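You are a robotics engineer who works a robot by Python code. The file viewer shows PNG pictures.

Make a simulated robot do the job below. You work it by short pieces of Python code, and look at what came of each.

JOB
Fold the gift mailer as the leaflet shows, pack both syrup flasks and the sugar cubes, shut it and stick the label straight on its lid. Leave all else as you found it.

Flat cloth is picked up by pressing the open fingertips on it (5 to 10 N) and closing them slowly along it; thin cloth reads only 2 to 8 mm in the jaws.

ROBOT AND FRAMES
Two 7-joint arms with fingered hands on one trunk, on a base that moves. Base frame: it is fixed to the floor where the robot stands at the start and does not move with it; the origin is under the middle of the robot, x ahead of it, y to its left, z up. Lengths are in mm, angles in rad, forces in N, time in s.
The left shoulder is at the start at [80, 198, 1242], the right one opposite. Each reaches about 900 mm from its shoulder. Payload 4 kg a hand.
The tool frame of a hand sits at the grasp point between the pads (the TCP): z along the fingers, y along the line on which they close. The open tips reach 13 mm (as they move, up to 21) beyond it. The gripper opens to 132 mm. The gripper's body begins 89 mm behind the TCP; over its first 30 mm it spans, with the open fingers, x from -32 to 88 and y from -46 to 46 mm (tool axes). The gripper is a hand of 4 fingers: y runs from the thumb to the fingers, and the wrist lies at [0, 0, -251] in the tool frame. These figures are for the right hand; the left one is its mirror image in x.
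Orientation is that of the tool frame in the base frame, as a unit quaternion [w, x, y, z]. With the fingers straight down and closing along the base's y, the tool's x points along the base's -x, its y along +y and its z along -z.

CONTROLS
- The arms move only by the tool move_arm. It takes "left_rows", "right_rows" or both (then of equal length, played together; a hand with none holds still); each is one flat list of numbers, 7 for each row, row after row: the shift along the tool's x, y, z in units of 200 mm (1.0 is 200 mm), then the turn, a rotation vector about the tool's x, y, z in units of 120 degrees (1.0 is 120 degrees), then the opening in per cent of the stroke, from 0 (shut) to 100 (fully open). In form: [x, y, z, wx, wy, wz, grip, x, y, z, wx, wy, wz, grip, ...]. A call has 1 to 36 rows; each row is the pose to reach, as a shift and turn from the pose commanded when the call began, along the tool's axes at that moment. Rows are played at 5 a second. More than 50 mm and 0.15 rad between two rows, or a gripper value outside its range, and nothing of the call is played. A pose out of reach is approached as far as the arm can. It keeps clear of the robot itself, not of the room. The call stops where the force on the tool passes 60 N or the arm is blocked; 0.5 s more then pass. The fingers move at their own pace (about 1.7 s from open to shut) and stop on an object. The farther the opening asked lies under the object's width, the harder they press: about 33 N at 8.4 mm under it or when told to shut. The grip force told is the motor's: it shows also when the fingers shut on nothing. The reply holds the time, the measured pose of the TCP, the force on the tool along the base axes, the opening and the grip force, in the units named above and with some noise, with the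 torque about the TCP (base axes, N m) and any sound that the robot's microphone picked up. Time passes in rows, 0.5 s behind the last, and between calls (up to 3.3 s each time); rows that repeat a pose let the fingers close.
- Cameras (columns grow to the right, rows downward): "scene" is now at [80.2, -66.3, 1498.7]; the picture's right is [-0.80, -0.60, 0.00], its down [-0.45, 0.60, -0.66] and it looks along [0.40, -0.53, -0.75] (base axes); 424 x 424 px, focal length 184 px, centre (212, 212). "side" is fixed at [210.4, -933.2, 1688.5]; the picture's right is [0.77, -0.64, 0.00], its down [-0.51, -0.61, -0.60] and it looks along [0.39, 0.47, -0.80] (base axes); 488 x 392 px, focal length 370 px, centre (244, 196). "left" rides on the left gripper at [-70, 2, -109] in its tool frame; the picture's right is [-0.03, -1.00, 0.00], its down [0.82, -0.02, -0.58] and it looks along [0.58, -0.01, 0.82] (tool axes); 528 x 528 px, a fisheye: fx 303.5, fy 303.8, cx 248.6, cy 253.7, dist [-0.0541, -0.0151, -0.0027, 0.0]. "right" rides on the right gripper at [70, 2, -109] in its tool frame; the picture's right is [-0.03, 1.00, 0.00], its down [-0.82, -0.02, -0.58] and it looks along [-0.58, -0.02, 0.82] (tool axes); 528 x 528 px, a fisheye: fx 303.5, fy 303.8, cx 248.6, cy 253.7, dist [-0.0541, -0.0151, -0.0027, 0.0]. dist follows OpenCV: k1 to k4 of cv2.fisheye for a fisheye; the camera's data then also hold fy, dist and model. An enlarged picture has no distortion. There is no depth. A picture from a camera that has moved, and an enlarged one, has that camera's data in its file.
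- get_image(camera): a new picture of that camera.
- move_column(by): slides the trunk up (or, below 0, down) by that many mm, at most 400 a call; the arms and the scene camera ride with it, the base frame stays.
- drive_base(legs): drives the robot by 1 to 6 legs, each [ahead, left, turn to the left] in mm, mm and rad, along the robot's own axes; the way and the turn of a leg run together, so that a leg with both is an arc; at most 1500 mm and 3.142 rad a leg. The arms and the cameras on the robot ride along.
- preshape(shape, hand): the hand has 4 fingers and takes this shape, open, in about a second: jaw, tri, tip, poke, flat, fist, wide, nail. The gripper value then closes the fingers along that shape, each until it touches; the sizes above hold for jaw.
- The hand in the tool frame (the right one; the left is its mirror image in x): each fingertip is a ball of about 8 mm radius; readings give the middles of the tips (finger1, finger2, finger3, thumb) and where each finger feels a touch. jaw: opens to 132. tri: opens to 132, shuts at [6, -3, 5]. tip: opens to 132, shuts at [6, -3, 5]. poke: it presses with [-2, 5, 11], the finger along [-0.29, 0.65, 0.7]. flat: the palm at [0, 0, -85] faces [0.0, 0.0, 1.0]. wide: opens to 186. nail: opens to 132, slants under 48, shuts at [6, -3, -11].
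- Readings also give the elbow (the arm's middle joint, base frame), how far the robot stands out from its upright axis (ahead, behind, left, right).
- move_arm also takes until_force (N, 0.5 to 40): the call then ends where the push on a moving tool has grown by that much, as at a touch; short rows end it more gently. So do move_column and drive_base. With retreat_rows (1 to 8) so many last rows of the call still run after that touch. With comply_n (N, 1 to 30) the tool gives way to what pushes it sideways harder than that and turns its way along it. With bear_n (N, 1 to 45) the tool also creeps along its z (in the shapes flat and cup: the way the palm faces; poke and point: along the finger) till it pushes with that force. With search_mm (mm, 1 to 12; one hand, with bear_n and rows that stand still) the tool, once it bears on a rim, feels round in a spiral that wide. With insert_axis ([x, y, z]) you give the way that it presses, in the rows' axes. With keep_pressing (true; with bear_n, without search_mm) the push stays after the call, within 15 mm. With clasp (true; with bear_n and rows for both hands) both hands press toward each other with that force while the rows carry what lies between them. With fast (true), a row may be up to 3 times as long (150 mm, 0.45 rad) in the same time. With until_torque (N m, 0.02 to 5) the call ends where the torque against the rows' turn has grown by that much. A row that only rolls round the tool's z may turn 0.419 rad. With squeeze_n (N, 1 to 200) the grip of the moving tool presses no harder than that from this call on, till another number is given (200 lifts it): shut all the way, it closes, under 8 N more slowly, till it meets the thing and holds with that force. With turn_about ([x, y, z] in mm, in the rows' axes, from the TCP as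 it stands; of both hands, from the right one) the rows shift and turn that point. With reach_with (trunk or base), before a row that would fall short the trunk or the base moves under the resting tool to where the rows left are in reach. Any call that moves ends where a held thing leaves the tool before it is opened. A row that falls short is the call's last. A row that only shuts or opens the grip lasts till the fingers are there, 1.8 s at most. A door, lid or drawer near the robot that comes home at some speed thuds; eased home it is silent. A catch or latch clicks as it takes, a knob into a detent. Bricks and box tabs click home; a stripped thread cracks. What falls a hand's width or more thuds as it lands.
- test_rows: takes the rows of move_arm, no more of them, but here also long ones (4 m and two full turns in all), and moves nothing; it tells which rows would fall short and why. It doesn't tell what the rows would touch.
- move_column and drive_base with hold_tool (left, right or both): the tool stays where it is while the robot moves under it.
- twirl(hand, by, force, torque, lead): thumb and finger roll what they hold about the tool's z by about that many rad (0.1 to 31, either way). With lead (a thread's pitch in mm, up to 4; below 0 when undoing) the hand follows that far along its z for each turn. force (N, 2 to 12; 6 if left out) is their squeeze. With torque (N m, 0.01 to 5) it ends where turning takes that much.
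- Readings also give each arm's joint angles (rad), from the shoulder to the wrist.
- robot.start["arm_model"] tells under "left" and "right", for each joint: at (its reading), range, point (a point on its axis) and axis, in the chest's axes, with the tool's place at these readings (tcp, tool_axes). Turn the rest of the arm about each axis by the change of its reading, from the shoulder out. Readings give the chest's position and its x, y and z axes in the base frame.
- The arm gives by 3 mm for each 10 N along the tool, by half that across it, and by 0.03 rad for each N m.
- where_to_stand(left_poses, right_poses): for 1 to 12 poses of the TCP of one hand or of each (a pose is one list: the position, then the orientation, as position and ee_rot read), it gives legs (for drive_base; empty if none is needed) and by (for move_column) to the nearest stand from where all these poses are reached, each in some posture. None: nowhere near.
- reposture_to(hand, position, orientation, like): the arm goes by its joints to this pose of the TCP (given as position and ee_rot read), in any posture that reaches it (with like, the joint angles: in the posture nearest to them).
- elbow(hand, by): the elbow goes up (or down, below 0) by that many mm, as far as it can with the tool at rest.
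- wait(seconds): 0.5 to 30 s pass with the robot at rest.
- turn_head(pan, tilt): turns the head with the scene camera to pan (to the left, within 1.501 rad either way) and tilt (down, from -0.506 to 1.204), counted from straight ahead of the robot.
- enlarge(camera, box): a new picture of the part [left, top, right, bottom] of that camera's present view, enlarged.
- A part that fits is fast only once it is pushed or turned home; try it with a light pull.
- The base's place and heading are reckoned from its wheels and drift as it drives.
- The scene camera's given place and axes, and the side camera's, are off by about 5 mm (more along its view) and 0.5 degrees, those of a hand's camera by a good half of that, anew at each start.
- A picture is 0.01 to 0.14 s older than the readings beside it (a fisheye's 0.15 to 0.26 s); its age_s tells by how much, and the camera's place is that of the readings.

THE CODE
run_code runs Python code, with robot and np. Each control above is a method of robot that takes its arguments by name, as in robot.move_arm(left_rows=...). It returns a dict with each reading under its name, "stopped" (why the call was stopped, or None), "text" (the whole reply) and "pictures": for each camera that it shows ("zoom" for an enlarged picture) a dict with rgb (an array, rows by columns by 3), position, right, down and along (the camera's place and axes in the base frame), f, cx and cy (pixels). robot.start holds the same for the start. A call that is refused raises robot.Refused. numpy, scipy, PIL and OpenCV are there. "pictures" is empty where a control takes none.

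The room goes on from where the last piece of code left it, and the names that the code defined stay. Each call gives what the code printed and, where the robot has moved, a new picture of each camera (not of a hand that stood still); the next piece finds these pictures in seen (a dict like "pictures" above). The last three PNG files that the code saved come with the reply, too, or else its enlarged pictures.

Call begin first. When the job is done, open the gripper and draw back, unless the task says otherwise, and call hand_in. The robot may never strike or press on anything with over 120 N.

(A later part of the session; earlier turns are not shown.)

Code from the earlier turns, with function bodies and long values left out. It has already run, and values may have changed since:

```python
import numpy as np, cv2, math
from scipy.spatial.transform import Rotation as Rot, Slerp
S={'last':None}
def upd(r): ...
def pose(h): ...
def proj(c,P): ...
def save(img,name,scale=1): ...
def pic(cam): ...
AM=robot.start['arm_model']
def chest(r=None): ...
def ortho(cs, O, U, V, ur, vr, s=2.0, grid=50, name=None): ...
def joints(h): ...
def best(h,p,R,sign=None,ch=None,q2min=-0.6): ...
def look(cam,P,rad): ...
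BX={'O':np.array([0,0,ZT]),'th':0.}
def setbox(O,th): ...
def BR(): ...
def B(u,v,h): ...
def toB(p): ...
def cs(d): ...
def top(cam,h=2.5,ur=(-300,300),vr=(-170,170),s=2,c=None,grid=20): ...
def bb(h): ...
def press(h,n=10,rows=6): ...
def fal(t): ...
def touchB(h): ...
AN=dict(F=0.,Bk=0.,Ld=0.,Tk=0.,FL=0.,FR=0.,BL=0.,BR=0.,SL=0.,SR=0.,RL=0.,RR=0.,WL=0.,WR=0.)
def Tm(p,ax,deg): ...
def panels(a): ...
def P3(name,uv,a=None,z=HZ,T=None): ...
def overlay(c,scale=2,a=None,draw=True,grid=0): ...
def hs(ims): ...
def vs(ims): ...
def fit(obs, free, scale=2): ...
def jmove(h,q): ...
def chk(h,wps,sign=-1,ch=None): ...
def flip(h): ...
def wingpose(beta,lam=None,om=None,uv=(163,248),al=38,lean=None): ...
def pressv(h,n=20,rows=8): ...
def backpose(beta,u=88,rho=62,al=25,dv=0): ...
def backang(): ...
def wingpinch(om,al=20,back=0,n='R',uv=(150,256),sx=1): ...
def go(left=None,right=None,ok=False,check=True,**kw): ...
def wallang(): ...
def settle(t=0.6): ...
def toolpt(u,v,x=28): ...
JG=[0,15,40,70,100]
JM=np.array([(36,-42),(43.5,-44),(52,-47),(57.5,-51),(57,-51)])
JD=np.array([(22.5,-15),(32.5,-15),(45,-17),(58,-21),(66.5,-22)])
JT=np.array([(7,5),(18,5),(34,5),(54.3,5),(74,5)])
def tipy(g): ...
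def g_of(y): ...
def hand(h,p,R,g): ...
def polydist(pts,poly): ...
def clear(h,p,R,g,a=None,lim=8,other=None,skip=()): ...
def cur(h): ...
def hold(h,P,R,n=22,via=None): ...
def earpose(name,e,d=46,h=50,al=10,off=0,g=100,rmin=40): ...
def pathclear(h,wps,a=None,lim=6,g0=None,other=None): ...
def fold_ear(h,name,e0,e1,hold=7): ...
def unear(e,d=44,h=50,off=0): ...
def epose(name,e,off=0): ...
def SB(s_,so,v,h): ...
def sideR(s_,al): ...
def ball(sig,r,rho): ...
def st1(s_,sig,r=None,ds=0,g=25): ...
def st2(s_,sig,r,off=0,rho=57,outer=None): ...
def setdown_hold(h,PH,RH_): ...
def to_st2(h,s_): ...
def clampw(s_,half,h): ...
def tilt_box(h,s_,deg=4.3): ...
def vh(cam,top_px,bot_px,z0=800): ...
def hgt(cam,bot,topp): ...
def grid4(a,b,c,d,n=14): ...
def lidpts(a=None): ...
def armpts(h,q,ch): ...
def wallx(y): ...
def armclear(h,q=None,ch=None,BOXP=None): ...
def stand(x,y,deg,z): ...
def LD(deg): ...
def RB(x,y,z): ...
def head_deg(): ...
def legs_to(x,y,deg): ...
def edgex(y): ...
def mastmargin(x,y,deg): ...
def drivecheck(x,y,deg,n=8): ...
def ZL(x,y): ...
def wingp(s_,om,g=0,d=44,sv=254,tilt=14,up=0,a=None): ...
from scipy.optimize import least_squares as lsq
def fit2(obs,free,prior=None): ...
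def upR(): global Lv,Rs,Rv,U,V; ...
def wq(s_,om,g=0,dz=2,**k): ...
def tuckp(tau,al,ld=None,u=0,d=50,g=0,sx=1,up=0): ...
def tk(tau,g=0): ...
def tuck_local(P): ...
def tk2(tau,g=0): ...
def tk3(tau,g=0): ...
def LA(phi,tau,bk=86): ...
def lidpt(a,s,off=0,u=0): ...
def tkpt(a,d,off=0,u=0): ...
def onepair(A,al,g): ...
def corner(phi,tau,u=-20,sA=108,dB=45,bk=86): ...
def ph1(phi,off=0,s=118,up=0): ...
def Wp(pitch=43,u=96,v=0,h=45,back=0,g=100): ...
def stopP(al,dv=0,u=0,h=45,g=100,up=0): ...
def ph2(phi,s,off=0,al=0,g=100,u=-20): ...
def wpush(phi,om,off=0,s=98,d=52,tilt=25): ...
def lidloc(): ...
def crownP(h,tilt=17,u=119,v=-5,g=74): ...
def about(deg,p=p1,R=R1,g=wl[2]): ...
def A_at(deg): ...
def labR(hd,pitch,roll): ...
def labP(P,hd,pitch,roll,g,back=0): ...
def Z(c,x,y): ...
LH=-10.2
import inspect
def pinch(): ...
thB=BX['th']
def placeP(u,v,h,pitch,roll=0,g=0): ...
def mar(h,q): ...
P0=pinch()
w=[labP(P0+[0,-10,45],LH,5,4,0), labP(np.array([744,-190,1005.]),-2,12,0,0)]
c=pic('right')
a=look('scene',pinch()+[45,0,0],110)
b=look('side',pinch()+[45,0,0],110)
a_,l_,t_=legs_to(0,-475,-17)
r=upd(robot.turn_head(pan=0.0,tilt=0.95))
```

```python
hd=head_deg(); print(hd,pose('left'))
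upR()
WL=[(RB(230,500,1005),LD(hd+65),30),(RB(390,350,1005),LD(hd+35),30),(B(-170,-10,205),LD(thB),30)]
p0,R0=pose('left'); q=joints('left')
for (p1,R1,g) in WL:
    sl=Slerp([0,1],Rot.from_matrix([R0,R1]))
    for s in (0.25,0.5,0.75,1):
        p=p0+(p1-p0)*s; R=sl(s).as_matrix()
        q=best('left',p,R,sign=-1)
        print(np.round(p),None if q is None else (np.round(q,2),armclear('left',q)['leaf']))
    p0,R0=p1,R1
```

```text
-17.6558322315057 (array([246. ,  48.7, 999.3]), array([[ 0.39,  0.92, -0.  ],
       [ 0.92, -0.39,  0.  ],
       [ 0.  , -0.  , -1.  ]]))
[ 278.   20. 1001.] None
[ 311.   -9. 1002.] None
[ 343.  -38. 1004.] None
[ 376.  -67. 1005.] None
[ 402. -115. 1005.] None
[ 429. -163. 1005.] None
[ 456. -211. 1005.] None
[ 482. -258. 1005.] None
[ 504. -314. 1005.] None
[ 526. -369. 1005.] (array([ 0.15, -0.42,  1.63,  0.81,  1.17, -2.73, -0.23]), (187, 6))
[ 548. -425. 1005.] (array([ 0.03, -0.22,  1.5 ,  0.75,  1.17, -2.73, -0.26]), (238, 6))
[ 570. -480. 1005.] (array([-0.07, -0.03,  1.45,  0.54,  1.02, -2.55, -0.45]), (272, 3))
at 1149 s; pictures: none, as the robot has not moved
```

```python
WL=[(RB(180,570,985),LD(hd+75),30),(RB(280,520,980),LD(hd+58),30),(RB(380,440,980),LD(hd+40),30),(RB(450,350,985),LD(hd+25),30),(B(-170,-10,195),LD(thB),30)]
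p0,R0=pose('left'); q=joints('left')
for (p1,R1,g) in WL:
    sl=Slerp([0,1],Rot.from_matrix([R0,R1]))
    for s in (0.5,1):
        p=p0+(p1-p0)*s; R=sl(s).as_matrix()
        q=best('left',p,R,sign=-1,q2min=-1.0)
        print(np.round(p),None if q is None else (np.round(q,2),armclear('left',q)['leaf']))
    p0,R0=p1,R1
```

```text
[298.  32. 992.] (array([ 1.44, -0.51,  1.6 ,  0.93,  1.17, -2.73, -0.44]), (211, 6))
[349.  15. 985.] (array([ 1.3 , -0.43,  1.52,  0.94,  1.18, -2.73, -0.39]), (161, 6))
[389. -24. 982.] (array([ 1.16, -0.47,  1.53,  0.97,  1.18, -2.73, -0.39]), (122, 6))
[429. -63. 980.] (array([ 1.01, -0.46,  1.5 ,  0.98,  1.18, -2.73, -0.39]), (83, 6))
[ 465. -116.  980.] (array([ 0.84, -0.47,  1.51,  0.98,  1.18, -2.73, -0.38]), (48, 6))
[ 500. -170.  980.] (array([ 0.67, -0.42,  1.48,  0.96,  1.17, -2.73, -0.37]), (24, 6))
[ 520. -223.  982.] (array([ 0.53, -0.4 ,  1.49,  0.94,  1.17, -2.73, -0.36]), (48, 6))
[ 540. -277.  985.] (array([ 0.39, -0.34,  1.46,  0.9 ,  1.17, -2.73, -0.35]), (91, 6))
[ 555. -378.  990.] (array([ 0.14, -0.23,  1.41,  0.84,  1.17, -2.73, -0.31]), (190, 6))
[ 570. -480.  995.] (array([-0.07, -0.03,  1.39,  0.6 ,  1.02, -2.55, -0.45]), (269, 3))
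at 1149 s; pictures: none, as the robot has not moved
```

```python
c,Rc=chest(); ch=(c+[0,0,85],Rc)
WL=[(RB(150,500,990),LD(hd+75),30),(RB(270,420,985),LD(hd+52),30),(RB(360,300,990),LD(hd+25),30),(B(-150,-50,260),LD(thB),30)]
p0,R0=pose('left'); p0=p0+[0,0,85]
for (p1,R1,g) in WL:
    sl=Slerp([0,1],Rot.from_matrix([R0,R1]))
    for s in (0.5,1):
        p=p0+(p1-p0)*s; R=sl(s).as_matrix()
        q=best('left',p,R,sign=-1,q2min=-1.0,ch=ch)
        print(np.round(p),None if q is None else (np.round(q,2),armclear('left',q,ch)['leaf']))
    p0,R0=p1,R1
print(S['last']['trunk travel left (down, up)'])
```

```text
[ 273.    3. 1037.] (array([ 1.47, -0.61,  1.39,  1.24,  1.17, -2.73, -0.47]), (252, 6))
[299. -43. 990.] (array([ 1.34, -0.67,  1.2 ,  1.42,  1.03, -2.55, -0.57]), (202, 6))
[344. -99. 988.] (array([ 1.1 , -0.72,  1.18,  1.49,  1.03, -2.55, -0.54]), (157, 6))
[ 389. -155.  985.] (array([ 0.86, -0.71,  1.16,  1.5 ,  1.03, -2.55, -0.49]), (116, 6))
[ 414. -226.  988.] (array([ 0.6 , -0.74,  1.18,  1.52,  1.03, -2.55, -0.47]), (121, 6))
[ 439. -297.  990.] (array([ 0.34, -0.71,  1.21,  1.46,  1.02, -2.55, -0.45]), (152, 6))
[ 482. -392. 1025.] (array([ 0.07, -0.59,  1.44,  1.1 ,  1.02, -2.55, -0.38]), (224, 6))
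[ 526. -488. 1060.] (array([-0.13, -0.24,  1.46,  0.74,  1.02, -2.55, -0.4 ]), (313, 3))
[-743.0, 97.0]
at 1149 s; pictures: none, as the robot has not moved
```

```python
r=upd(robot.move_column(by=85)); print(r['stopped'],chest()[0])
r=go(left=WL,step=22)
settle(0.5)
print(armclear('left'),armclear('right'),toB(pose('left')[0]),toB(pinch()),S['last']['right_touch'],chest()[0])
```

```text
None [   5.6 -471.7 1417.2]
left hand would fall short: row 15 (row 15: the arm would meet the robot's body; short by 9.0 mm and 0.035 rad; another posture of the arm reaches the last pose; with reach_with the robot looks for a place from which the rows are in reach)
left fingertips at the last pose, as now bent (base frame): [[498.0, -516.0, 1056.0], [533.0, -526.0, 1056.0], [552.0, -461.0, 1056.0], [518.0, -451.0, 1056.0]]
Traceback (most recent call last):
  File "code204", line 2, in <module>
    r=go(left=WL,step=22)
Halt: test failed, nothing moved
at 1150 s; pictures: scene, right, left, side
```

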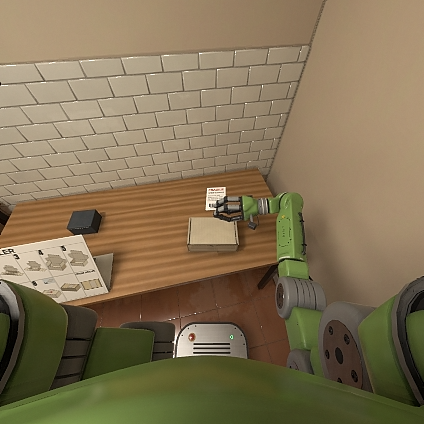

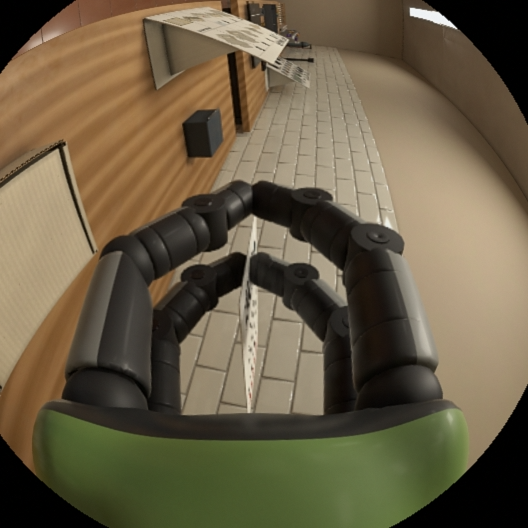

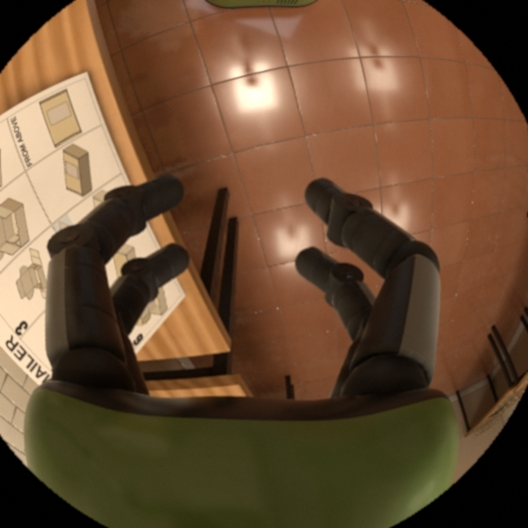

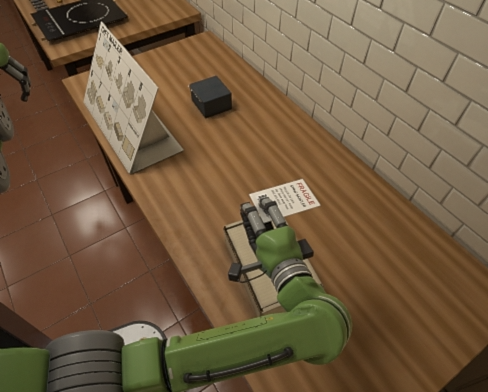

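```python
hd=head_deg()
WL=[(RB(180,560,1068),LD(hd+75),30),(RB(275,510,1065),LD(hd+58),30),(RB(365,430,1065),LD(hd+40),30),(RB(430,340,1068),LD(hd+25),30),(B(-160,-30,275),LD(thB),30)]
p0,R0=pose('left'); mn=999
for (p1,R1,g) in WL:
    sl=Slerp([0,1],Rot.from_matrix([R0,R1]))
    for s in (0.5,1):
        p=p0+(p1-p0)*s; R=sl(s).as_matrix()
        q=best('left',p,R,sign=-1,q2min=-1.0)
        print(np.round(p),None if q is None else (np.round(q,2),armclear('left',q)['leaf']))
        if q is not None: mn=min(mn,armclear('left',q)['leaf'][0])
    p0,R0=p1,R1
print(mn)
if mn>60:
    r=go(left=WL,step=22); settle(0.5)
    print(armclear('left'),armclear('right'),toB(pose('left')[0]),toB(pinch()),S['last']['right_touch'],chest()[0])
```

```text
[ 296.   28. 1076.] (array([ 1.44, -0.55,  1.63,  0.94,  1.18, -2.73, -0.44]), (253, 6))
[ 347.    7. 1068.] (array([ 1.3 , -0.49,  1.55,  0.97,  1.18, -2.73, -0.38]), (204, 6))
[ 385.  -31. 1066.] (array([ 1.15, -0.53,  1.56,  0.99,  1.18, -2.73, -0.39]), (167, 6))
[ 422.  -69. 1065.] (array([ 1.01, -0.52,  1.55,  1.  ,  1.18, -2.73, -0.39]), (131, 6))
[ 453. -121. 1065.] (array([ 0.84, -0.55,  1.56,  1.02,  1.18, -2.73, -0.38]), (104, 6))
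[ 484. -173. 1065.] (array([ 0.68, -0.52,  1.55,  1.  ,  1.17, -2.73, -0.38]), (87, 6))
[ 501. -225. 1066.] (array([ 0.53, -0.52,  1.56,  0.99,  1.17, -2.73, -0.36]), (102, 6))
[ 519. -278. 1068.] (array([ 0.38, -0.47,  1.54,  0.95,  1.17, -2.73, -0.34]), (133, 6))
[ 533. -381. 1072.] (array([ 0.12, -0.35,  1.49,  0.89,  1.17, -2.73, -0.29]), (218, 6))
[ 548. -484. 1075.] (array([-0.1 , -0.14,  1.47,  0.63,  1.02, -2.55, -0.42]), (309, 3))
87
t=1157.5 stopped=None
 left p=[ 547.2 -484.6 1076.7] z=[ 0.  0. -1.] y=[-0.28 -0.96 -0.  ] F=[ 1.  -0.2  0.9] T=[ 0.03 -0.02 -0.02] w=39.0 g=0.1
  > right_touch: [-, [-17.7, -1.1, 4.2], [-17.8, -1.7, 4.4], -]
  > left joints allow a turn about the tool's z of: [2.793, -3.491]
  > stops so far: 2
{'leaf': (308, 3), 'box': (250, 6), 'wall': (436, 4), 'rwall': 603} {'leaf': (573, 6), 'box': (208, 6), 'wall': (523, 6), 'rwall': 211} [-159.16  -30.01  276.5 ] [ 12.35 -32.07 322.79] [None, [-18.5, -1.2, 4.4], [-17.8, -1.3, 4.5], None] [   7.  -474.6 1410.6]
at 1158 s; pictures: scene, left, side
```

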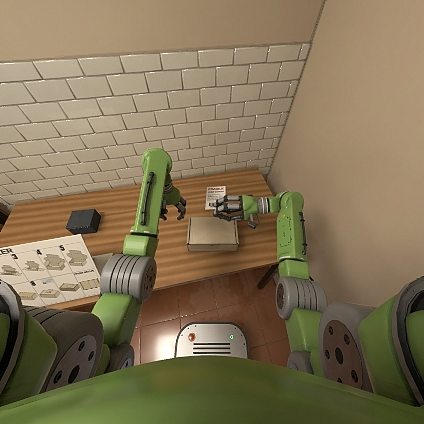

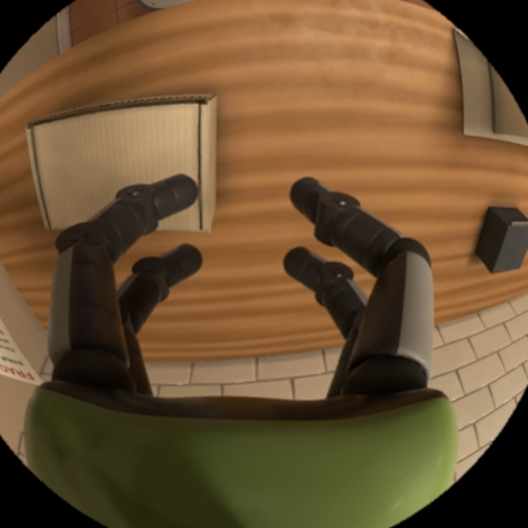

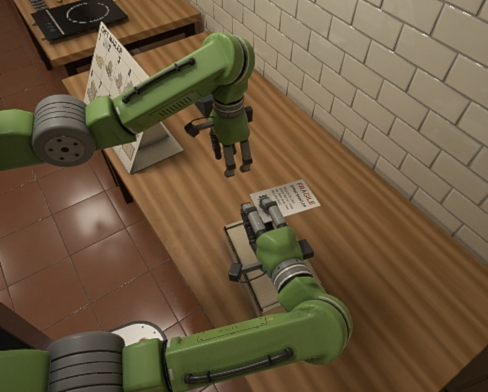

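```python
r=upd(robot.move_column(by=-80)); print(r['stopped'],chest()[0],toB(pose('left')[0]),toB(pinch()))
settle(0.5)
print(AN)
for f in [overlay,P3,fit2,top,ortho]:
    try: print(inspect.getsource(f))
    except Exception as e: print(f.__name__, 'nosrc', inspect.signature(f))
cR=pic('right'); cL=pic('left')
o=overlay(cR,2); print(type(o))
save(o,'oR.png'); save(overlay(cL,2),'oL.png')
```

```text
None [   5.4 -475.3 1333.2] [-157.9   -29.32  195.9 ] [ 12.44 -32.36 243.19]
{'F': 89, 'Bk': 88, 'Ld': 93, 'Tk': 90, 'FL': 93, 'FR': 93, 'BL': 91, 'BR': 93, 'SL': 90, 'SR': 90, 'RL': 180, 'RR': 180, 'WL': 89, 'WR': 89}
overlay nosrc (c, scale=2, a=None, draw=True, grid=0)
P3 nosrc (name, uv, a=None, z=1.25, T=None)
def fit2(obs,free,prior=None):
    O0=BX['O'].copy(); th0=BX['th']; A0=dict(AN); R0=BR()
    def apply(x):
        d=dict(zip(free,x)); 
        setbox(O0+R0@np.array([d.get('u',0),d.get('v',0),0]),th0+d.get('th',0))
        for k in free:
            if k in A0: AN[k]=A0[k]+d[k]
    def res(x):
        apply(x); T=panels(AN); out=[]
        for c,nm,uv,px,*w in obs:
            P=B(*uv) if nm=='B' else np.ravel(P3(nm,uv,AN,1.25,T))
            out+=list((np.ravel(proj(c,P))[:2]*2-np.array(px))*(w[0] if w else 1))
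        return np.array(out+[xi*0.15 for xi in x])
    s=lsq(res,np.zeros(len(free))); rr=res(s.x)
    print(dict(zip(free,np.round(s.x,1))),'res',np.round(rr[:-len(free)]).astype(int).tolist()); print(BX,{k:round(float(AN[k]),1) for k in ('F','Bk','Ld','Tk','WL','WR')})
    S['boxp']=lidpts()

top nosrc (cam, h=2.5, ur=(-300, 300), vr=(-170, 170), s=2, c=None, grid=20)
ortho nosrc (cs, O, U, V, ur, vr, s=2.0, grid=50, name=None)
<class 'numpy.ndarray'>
at 1160 s; pictures: scene, right, left, side, oR.png, oL.png
```

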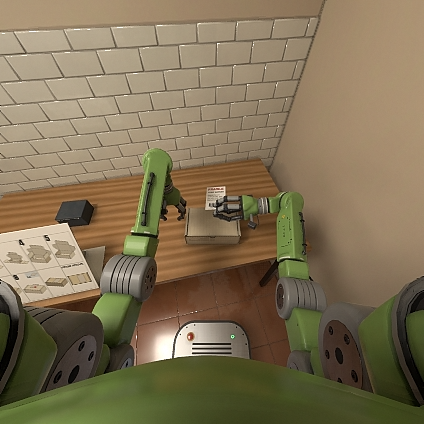

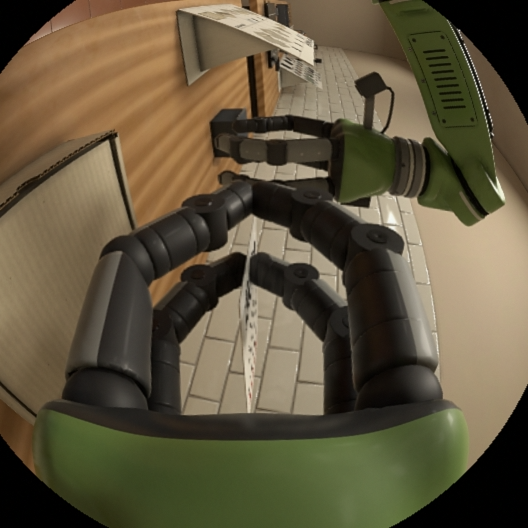

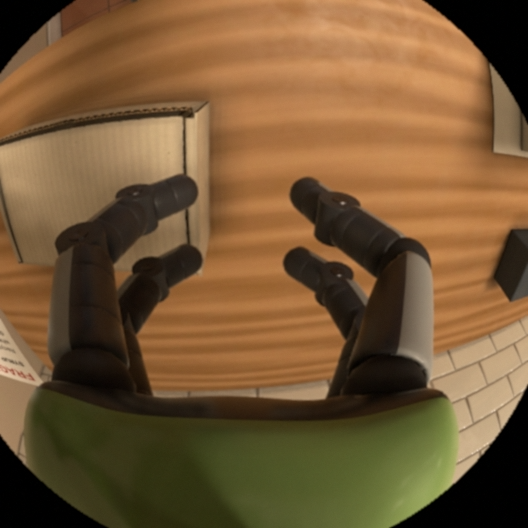

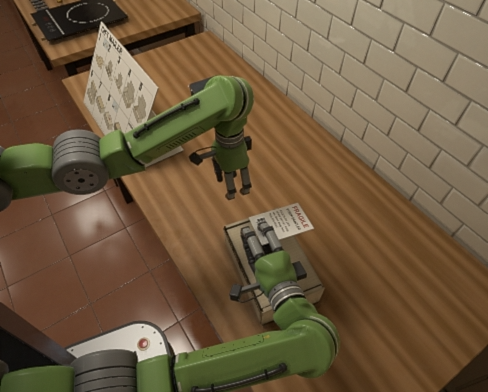

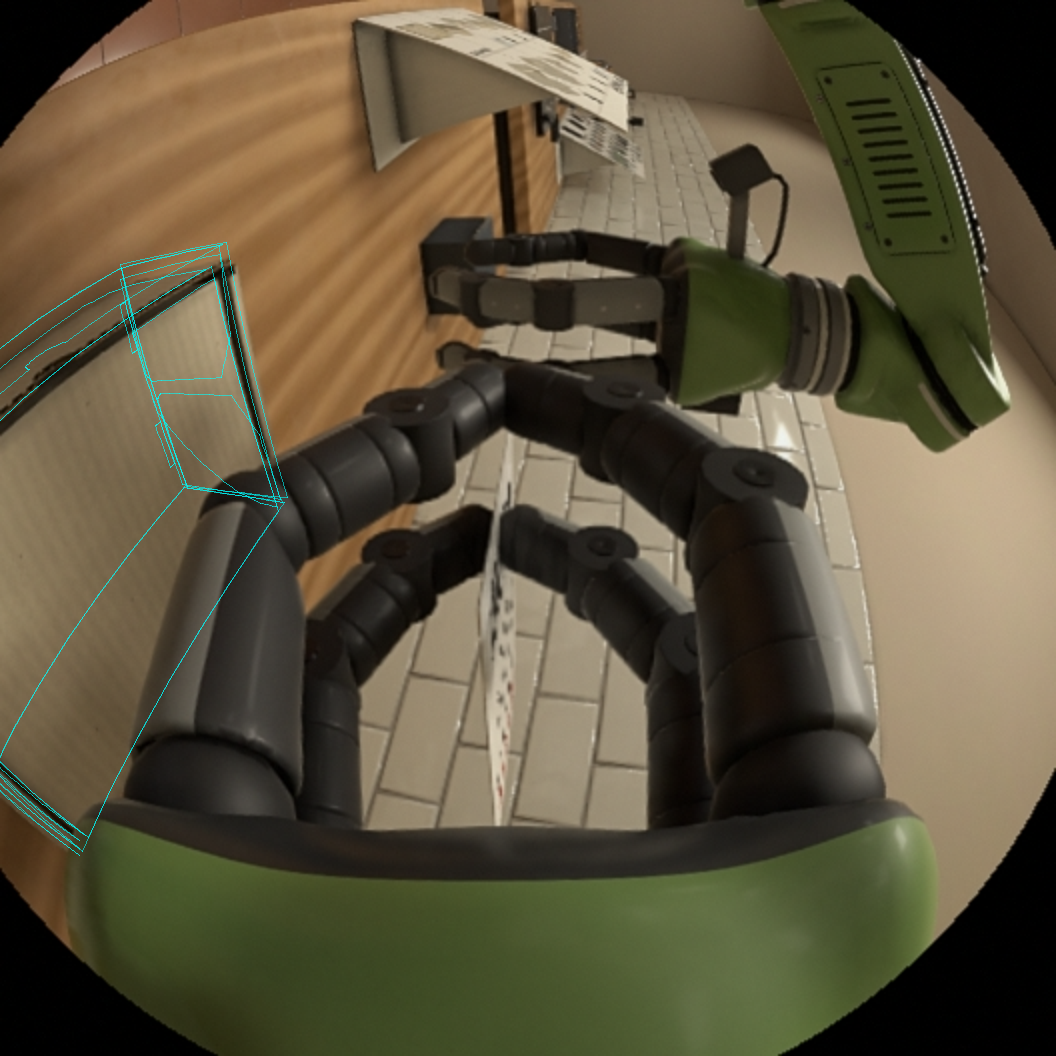

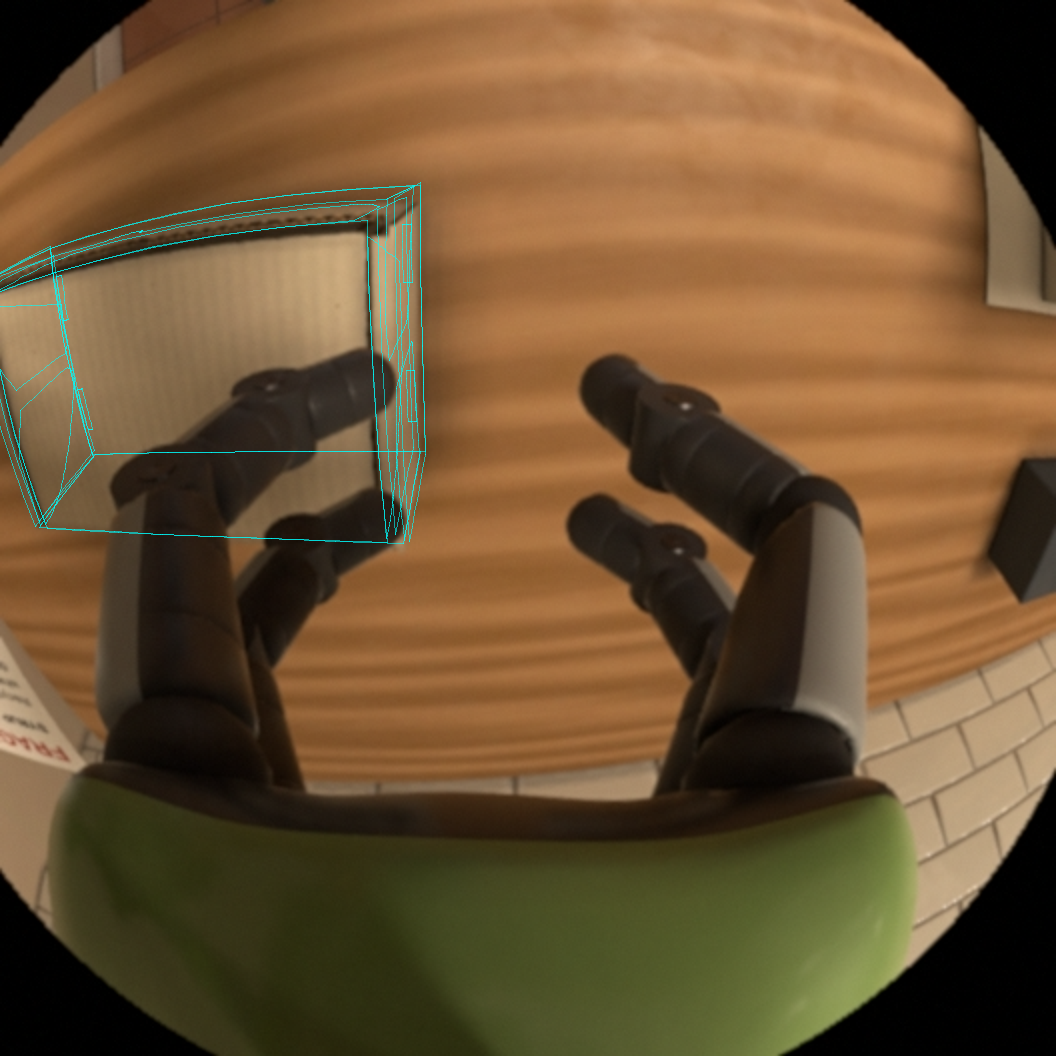

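```python
setbox(B(-2,8,0),BX['th']); upR(); thB=BX['th']
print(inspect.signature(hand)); print(JG,JM,JD,JT)
r=go(right=[placeP(20,-43,200,36),placeP(20,-43,150,36)],left=[(B(-150,-5,195),LD(thB),60),(B(-140,-5,170),LD(thB),60)],step=10)
settle(0.6); print(toB(pinch()),joints('right'),joints('left'),S['last']['right_touch'])
cR=pic('right'); cL=pic('left')
save(overlay(cR,2),'oR.png'); save(overlay(cL,2),'oL.png')
a=look('scene',B(0,0,90),150); b=look('side',B(0,0,90),170); save(hs([overlay(a,2),overlay(b,2)]),'a.png')
```

```text
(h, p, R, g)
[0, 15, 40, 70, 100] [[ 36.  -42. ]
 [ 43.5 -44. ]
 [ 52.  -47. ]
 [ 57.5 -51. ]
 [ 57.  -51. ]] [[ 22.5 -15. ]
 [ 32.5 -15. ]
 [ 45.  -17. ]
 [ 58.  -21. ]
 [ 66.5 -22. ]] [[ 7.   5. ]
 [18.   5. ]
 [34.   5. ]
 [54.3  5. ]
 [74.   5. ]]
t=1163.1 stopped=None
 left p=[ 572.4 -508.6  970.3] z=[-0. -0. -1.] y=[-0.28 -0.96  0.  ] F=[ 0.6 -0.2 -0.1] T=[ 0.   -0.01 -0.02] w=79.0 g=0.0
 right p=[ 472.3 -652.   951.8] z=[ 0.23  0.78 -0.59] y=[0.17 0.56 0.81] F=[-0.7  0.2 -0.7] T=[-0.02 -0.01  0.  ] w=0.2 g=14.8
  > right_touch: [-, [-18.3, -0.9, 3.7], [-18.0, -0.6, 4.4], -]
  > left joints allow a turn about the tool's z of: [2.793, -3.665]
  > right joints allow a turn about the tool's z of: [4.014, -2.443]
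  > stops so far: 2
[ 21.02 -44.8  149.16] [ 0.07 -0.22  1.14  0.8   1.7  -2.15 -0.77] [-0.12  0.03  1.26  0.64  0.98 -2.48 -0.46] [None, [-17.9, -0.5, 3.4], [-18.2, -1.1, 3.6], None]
at 1164 s; pictures: scene, right, left, side, oR.png, oL.png, a.png
```

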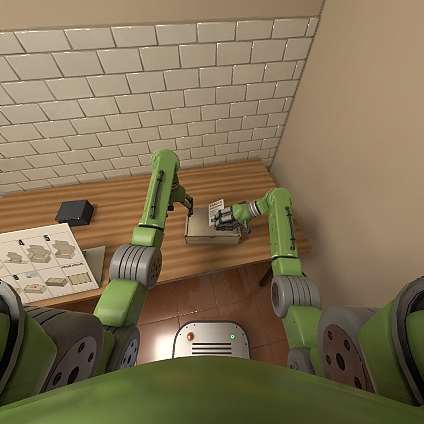

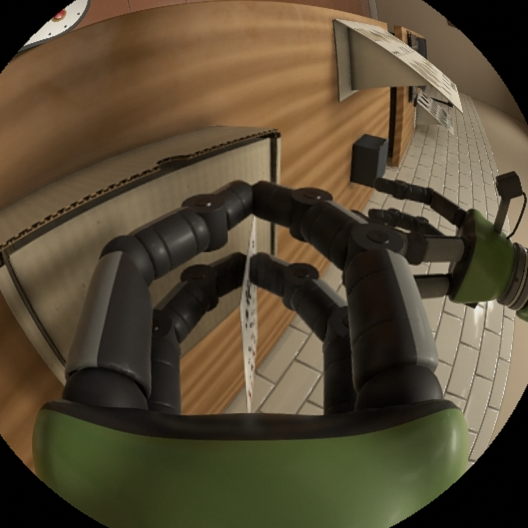

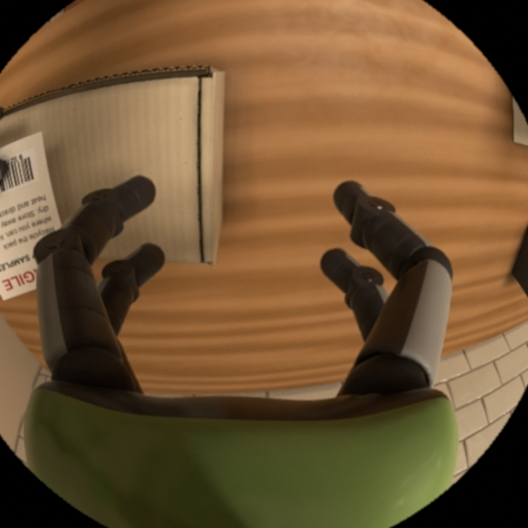

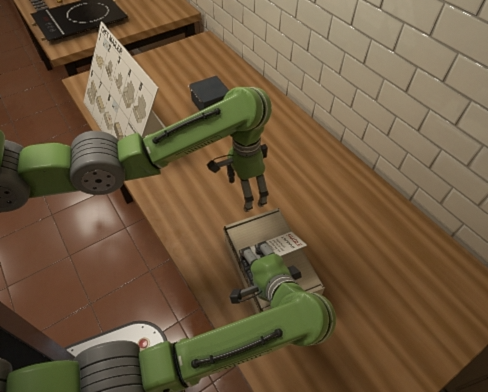

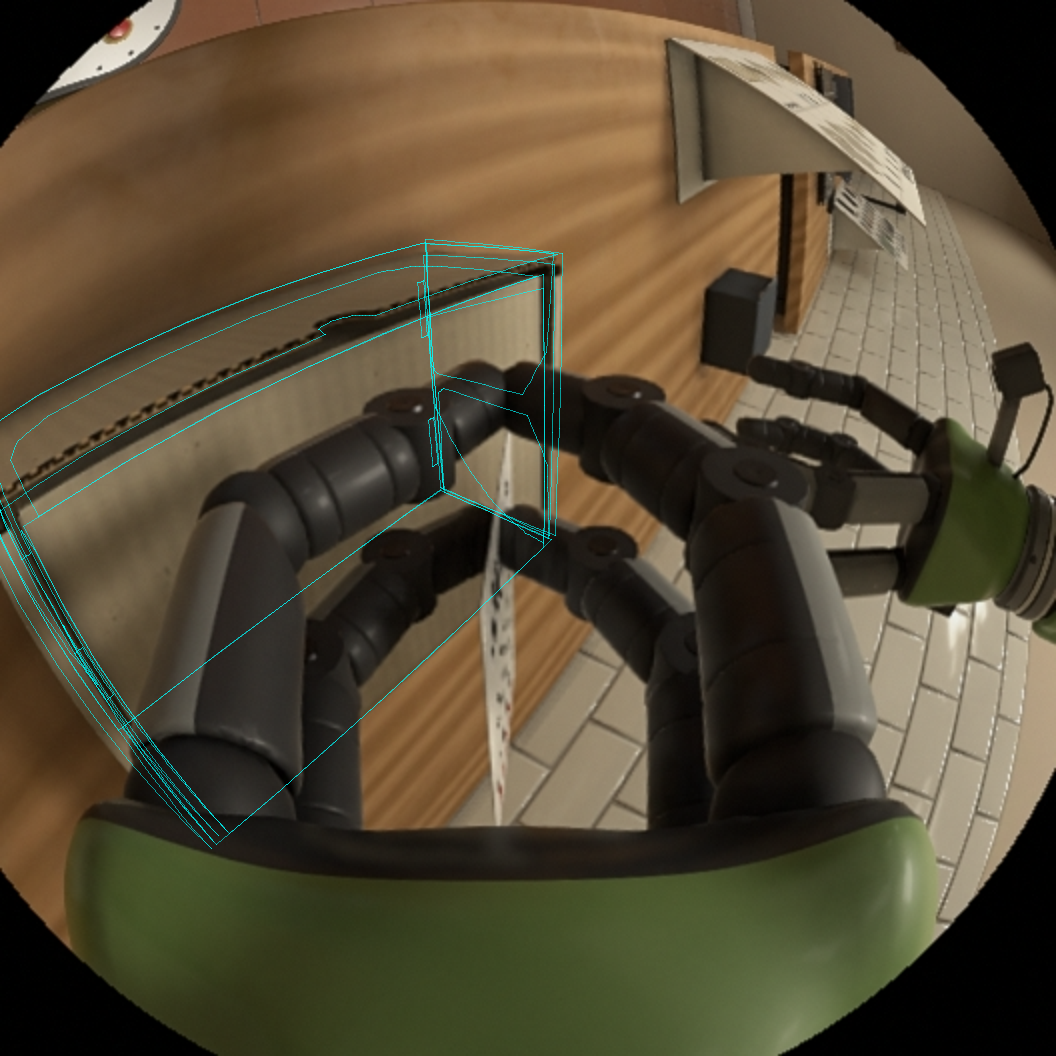

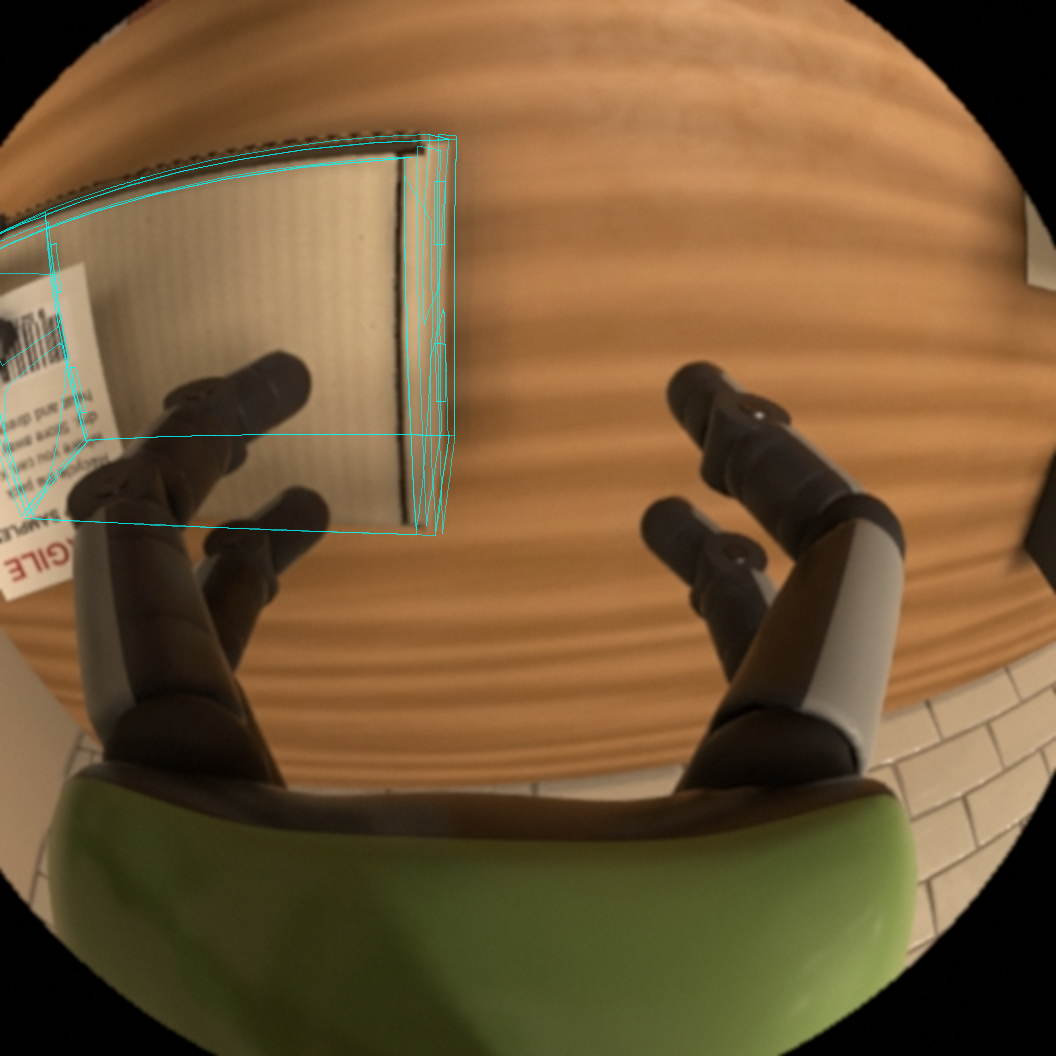

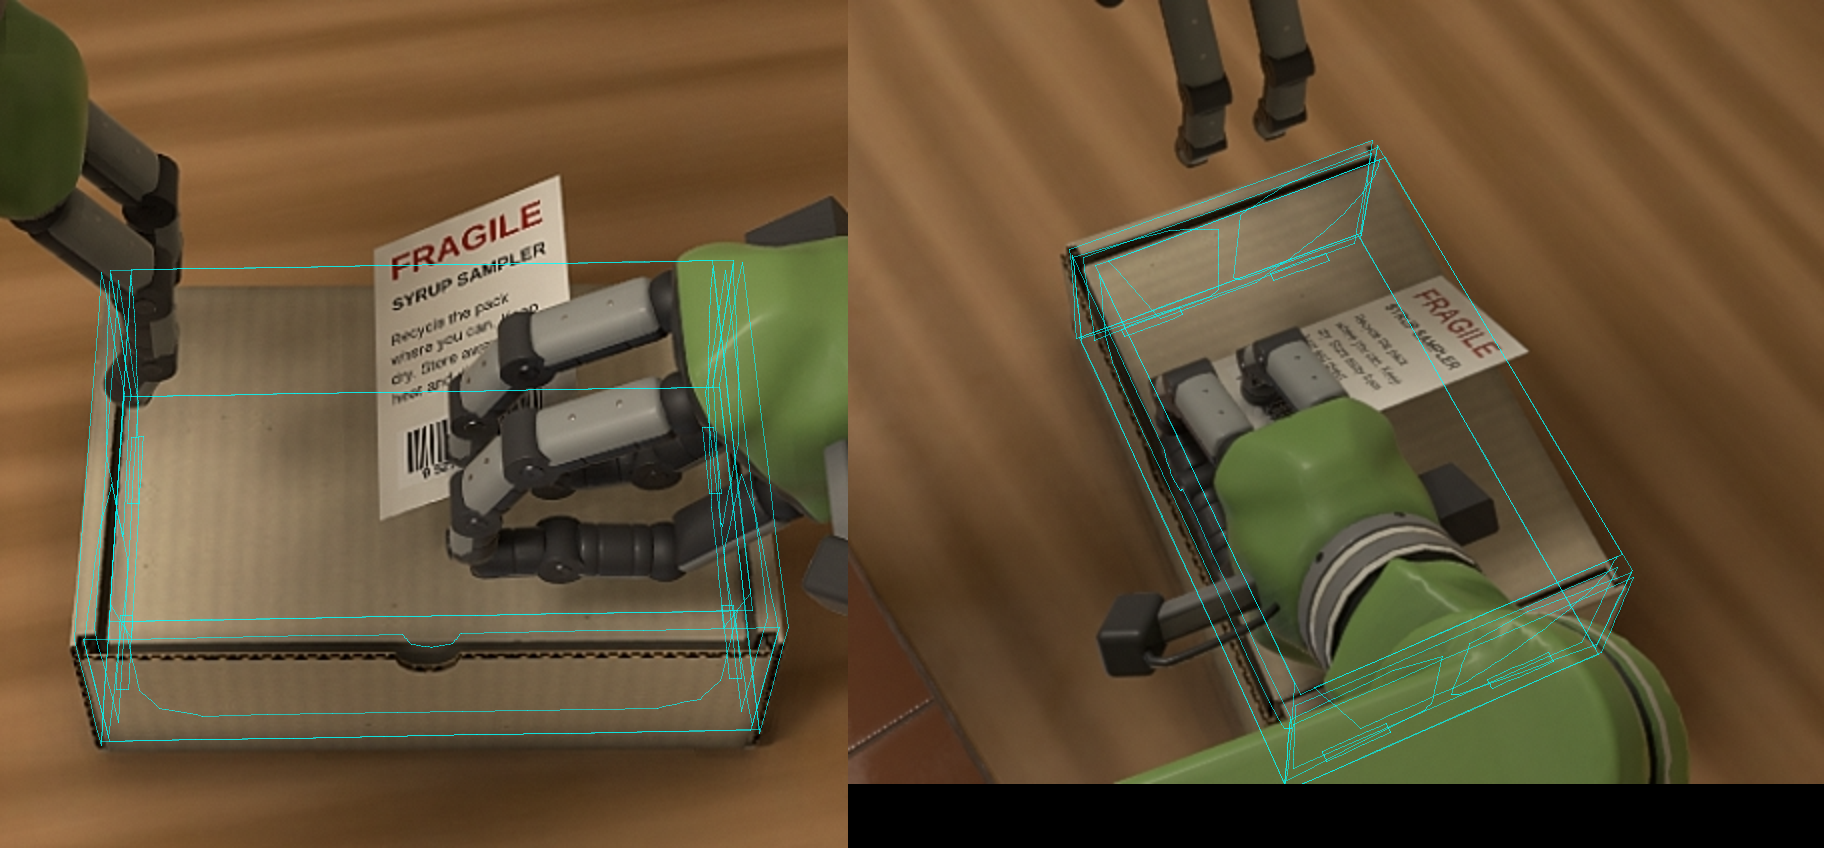

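```python
def rect(c,h=80,ur=(-140,140),vr=(-100,100),s=3.2,grid=20):
    im=ortho([c],B(0,0,h),BR()[:,0],BR()[:,1],ur,vr,s,grid)
    return im
print(BR())
ims=[rect(c) for c in (cR,cL,a,b)]
print([np.array(i).shape for i in ims])
save(vs([hs(ims[:2]),hs(ims[2:])]),'t.png')
```

```text
[[-0.28  0.96  0.  ]
 [-0.96 -0.28  0.  ]
 [ 0.    0.    1.  ]]
[(640, 896, 3), (640, 896, 3), (640, 896, 3), (640, 896, 3)]
Traceback (most recent call last):
  File "code208", line 7, in <module>
    save(vs([hs(ims[:2]),hs(ims[2:])]),'t.png')
             ~~^^^^^^^^^
AttributeError: 'Image' object has no attribute 'shape'. Did you mean: 'save'?
at 1164 s; pictures: none, as the robot has not moved
```

```python
def rect(c,h=80,ur=(-140,140),vr=(-100,100),s=3.2,grid=20):
    return np.array(ortho([c],B(0,0,h),BR()[:,0],BR()[:,1],ur,vr,s,grid))
ims=[rect(c) for c in (cR,cL,a,b)]
save(vs([hs(ims[:2]),hs(ims[2:])]),'t.png')
```

```text
at 1164 s; pictures: t.png
```

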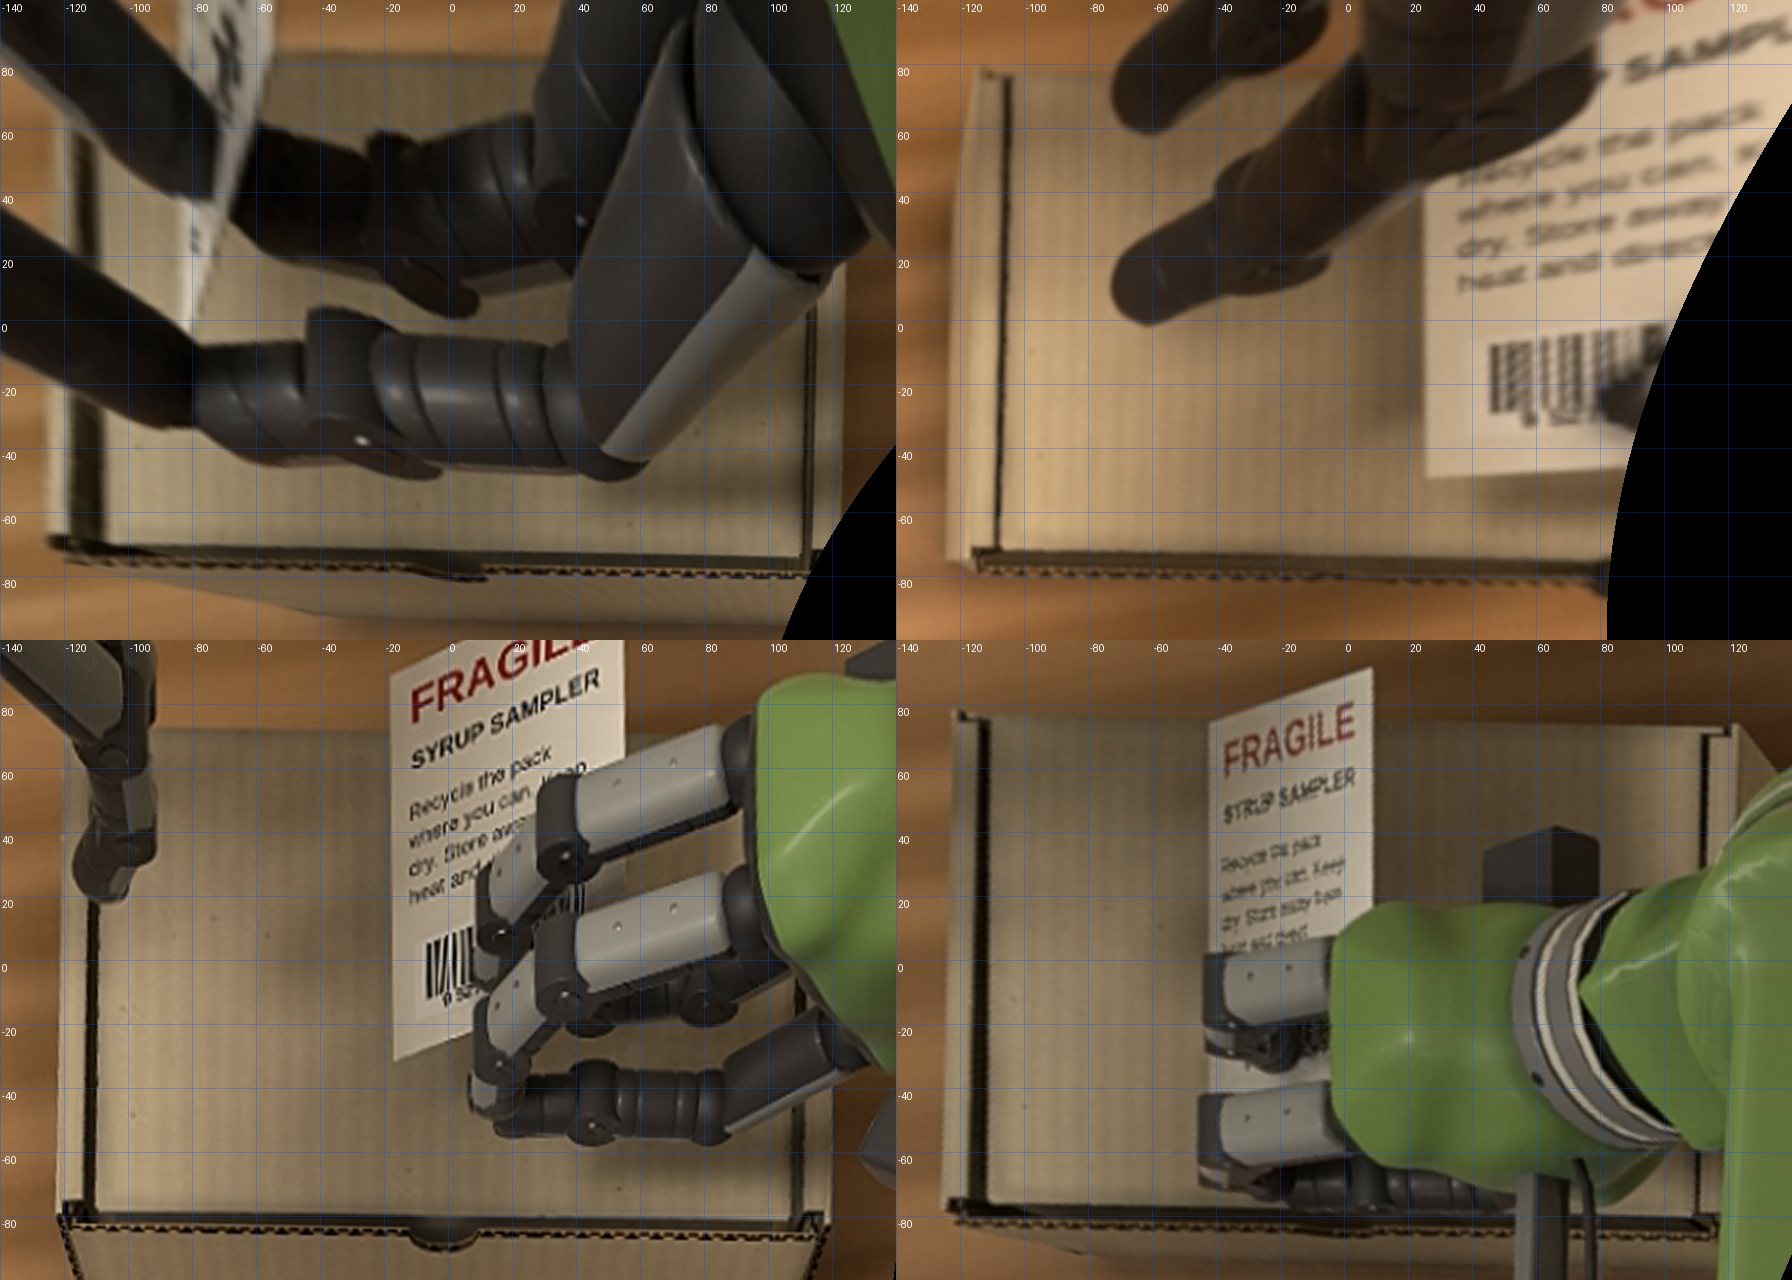

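```python
Rb=BR().copy()
def shifted(c,du,dv):
    d=dict(c); d['position']=np.array(c['position'],float)+Rb@np.array([du,dv,0]); return d
a2=shifted(a,2.0,7.0); b2=shifted(b,1.0,4.0); cL2=shifted(cL,-2,3.5)
setbox(B(-0.5,1,0),BX['th']-1.2); upR(); thB=BX['th']; print(BX)
pT,RT_=pose('right')
LW,LL=75.5,113
def labcorners(x,pT,RT_):
    # label frame in tool: long axis = -x, left = +z, normal = +y
    Rl=Rot.from_rotvec(np.radians(x[3:6])).as_matrix()
    o=np.array([-18,-1,4.5])
    loc={'nl':(0,LW/2),'nr':(0,-LW/2),'fl':(LL,LW/2),'fr':(LL,-LW/2)}
    return {k:pT+RT_@(o+Rl@np.array([-(l-x[0]),x[1],w+x[2]])) for k,(l,w) in loc.items()}
OBS=[(a2,'fl',(374,249)),(a2,'fr',(560,175)),(a2,'nl',(380,520)),(b2,'fl',(1441-848,275)),(b2,'fr',(1529-848,352)),(cL2,'nl',(82,264)),(cL2,'fr',(6,600)),(cR,'nr',(481,620))]
def res(x):
    C_=labcorners(x,pT,RT_); o=[]
    for c,k,px in OBS: o+=list((np.ravel(proj(c,C_[k]))[:2]*2-px)*(np.array([1,0.3]) if c is cR else 1))
    o.append((np.ravel(proj(cR,C_['fl']))[0]*2-517)); 
    return np.array(o+[x[1]*5])
s=lsq(res,np.array([13,0,0,0,0,0.])); XL=s.x; print(np.round(XL,1),np.round(res(XL)))
for k,P in labcorners(XL,pT,RT_).items(): print(k,np.round(toB(P),1),np.round(np.ravel(proj(cR,P))[:2]*2))
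```

```text
{'O': array([ 540.51, -645.9 ,  800.  ]), 'th': np.float64(-17.62718401949744)}
[ 7.6  1.   4.4 -5.1  0.7 -0.2] [-1. -1. -1. -2. -0. -0.  1.  2.  1.  0. -1. -4.  0.  4. -4. -4. -4.  5.]
nl [-13.3 -54.2 127.5] [508. 416.]
nr [ 51.4 -51.9 166.4] [477. 607.]
fl [-17.1  58.8 127.3] [513. 670.]
fr [ 47.6  61.  166.1] [496. 840.]
at 1164 s; pictures: none, as the robot has not moved
```

```python
def toolfor(u0,vc,h0,ang=31,yaw=0.0,slope=1.0,x=None):
    # label's left edge: middle at (u0,vc,h0); ang: tilt about that edge; returns tool pose
    x=XL if x is None else x
    Rw=labR(thB+yaw,ang,-slope)               # label axes in world (as tool axes)
    Rl=Rot.from_rotvec(np.radians(x[3:6])).as_matrix()
    R=Rw@Rl.T
    m=np.array([-18,-1,4.5])+Rl@np.array([-(LL/2-x[0]),x[1],LW/2+x[2]])
    return B(u0,vc,h0)-R@m,R
p,R=toolfor(-17.7,1.5,89)
for k,P in labcorners(XL,p,R).items(): print(k,np.round(toB(P),1))
H_=hand('right',p,R,0); print(type(H_), np.array(H_).shape if not isinstance(H_,dict) else H_.keys())
print(clear('right',p,R,0) if True else '')
```

```text
nl [-17.2 -55.   88.2]
nr [ 47.5 -55.  127. ]
fl [-18.2  58.   89.8]
fr [ 46.5  58.  128.7]
Traceback (most recent call last):
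  File "code211", line 11, in <module>
    H_=hand('right',p,R,0); print(type(H_), np.array(H_).shape if not isinstance(H_,dict) else H_.keys())
                                            ~~~~~~~~^^^^
ValueError: setting an array element with a sequence. The requested array has an inhomogeneous shape after 2 dimensions. The detected shape was (3, 110) + inhomogeneous part.
at 1164 s; pictures: none, as the robot has not moved
```

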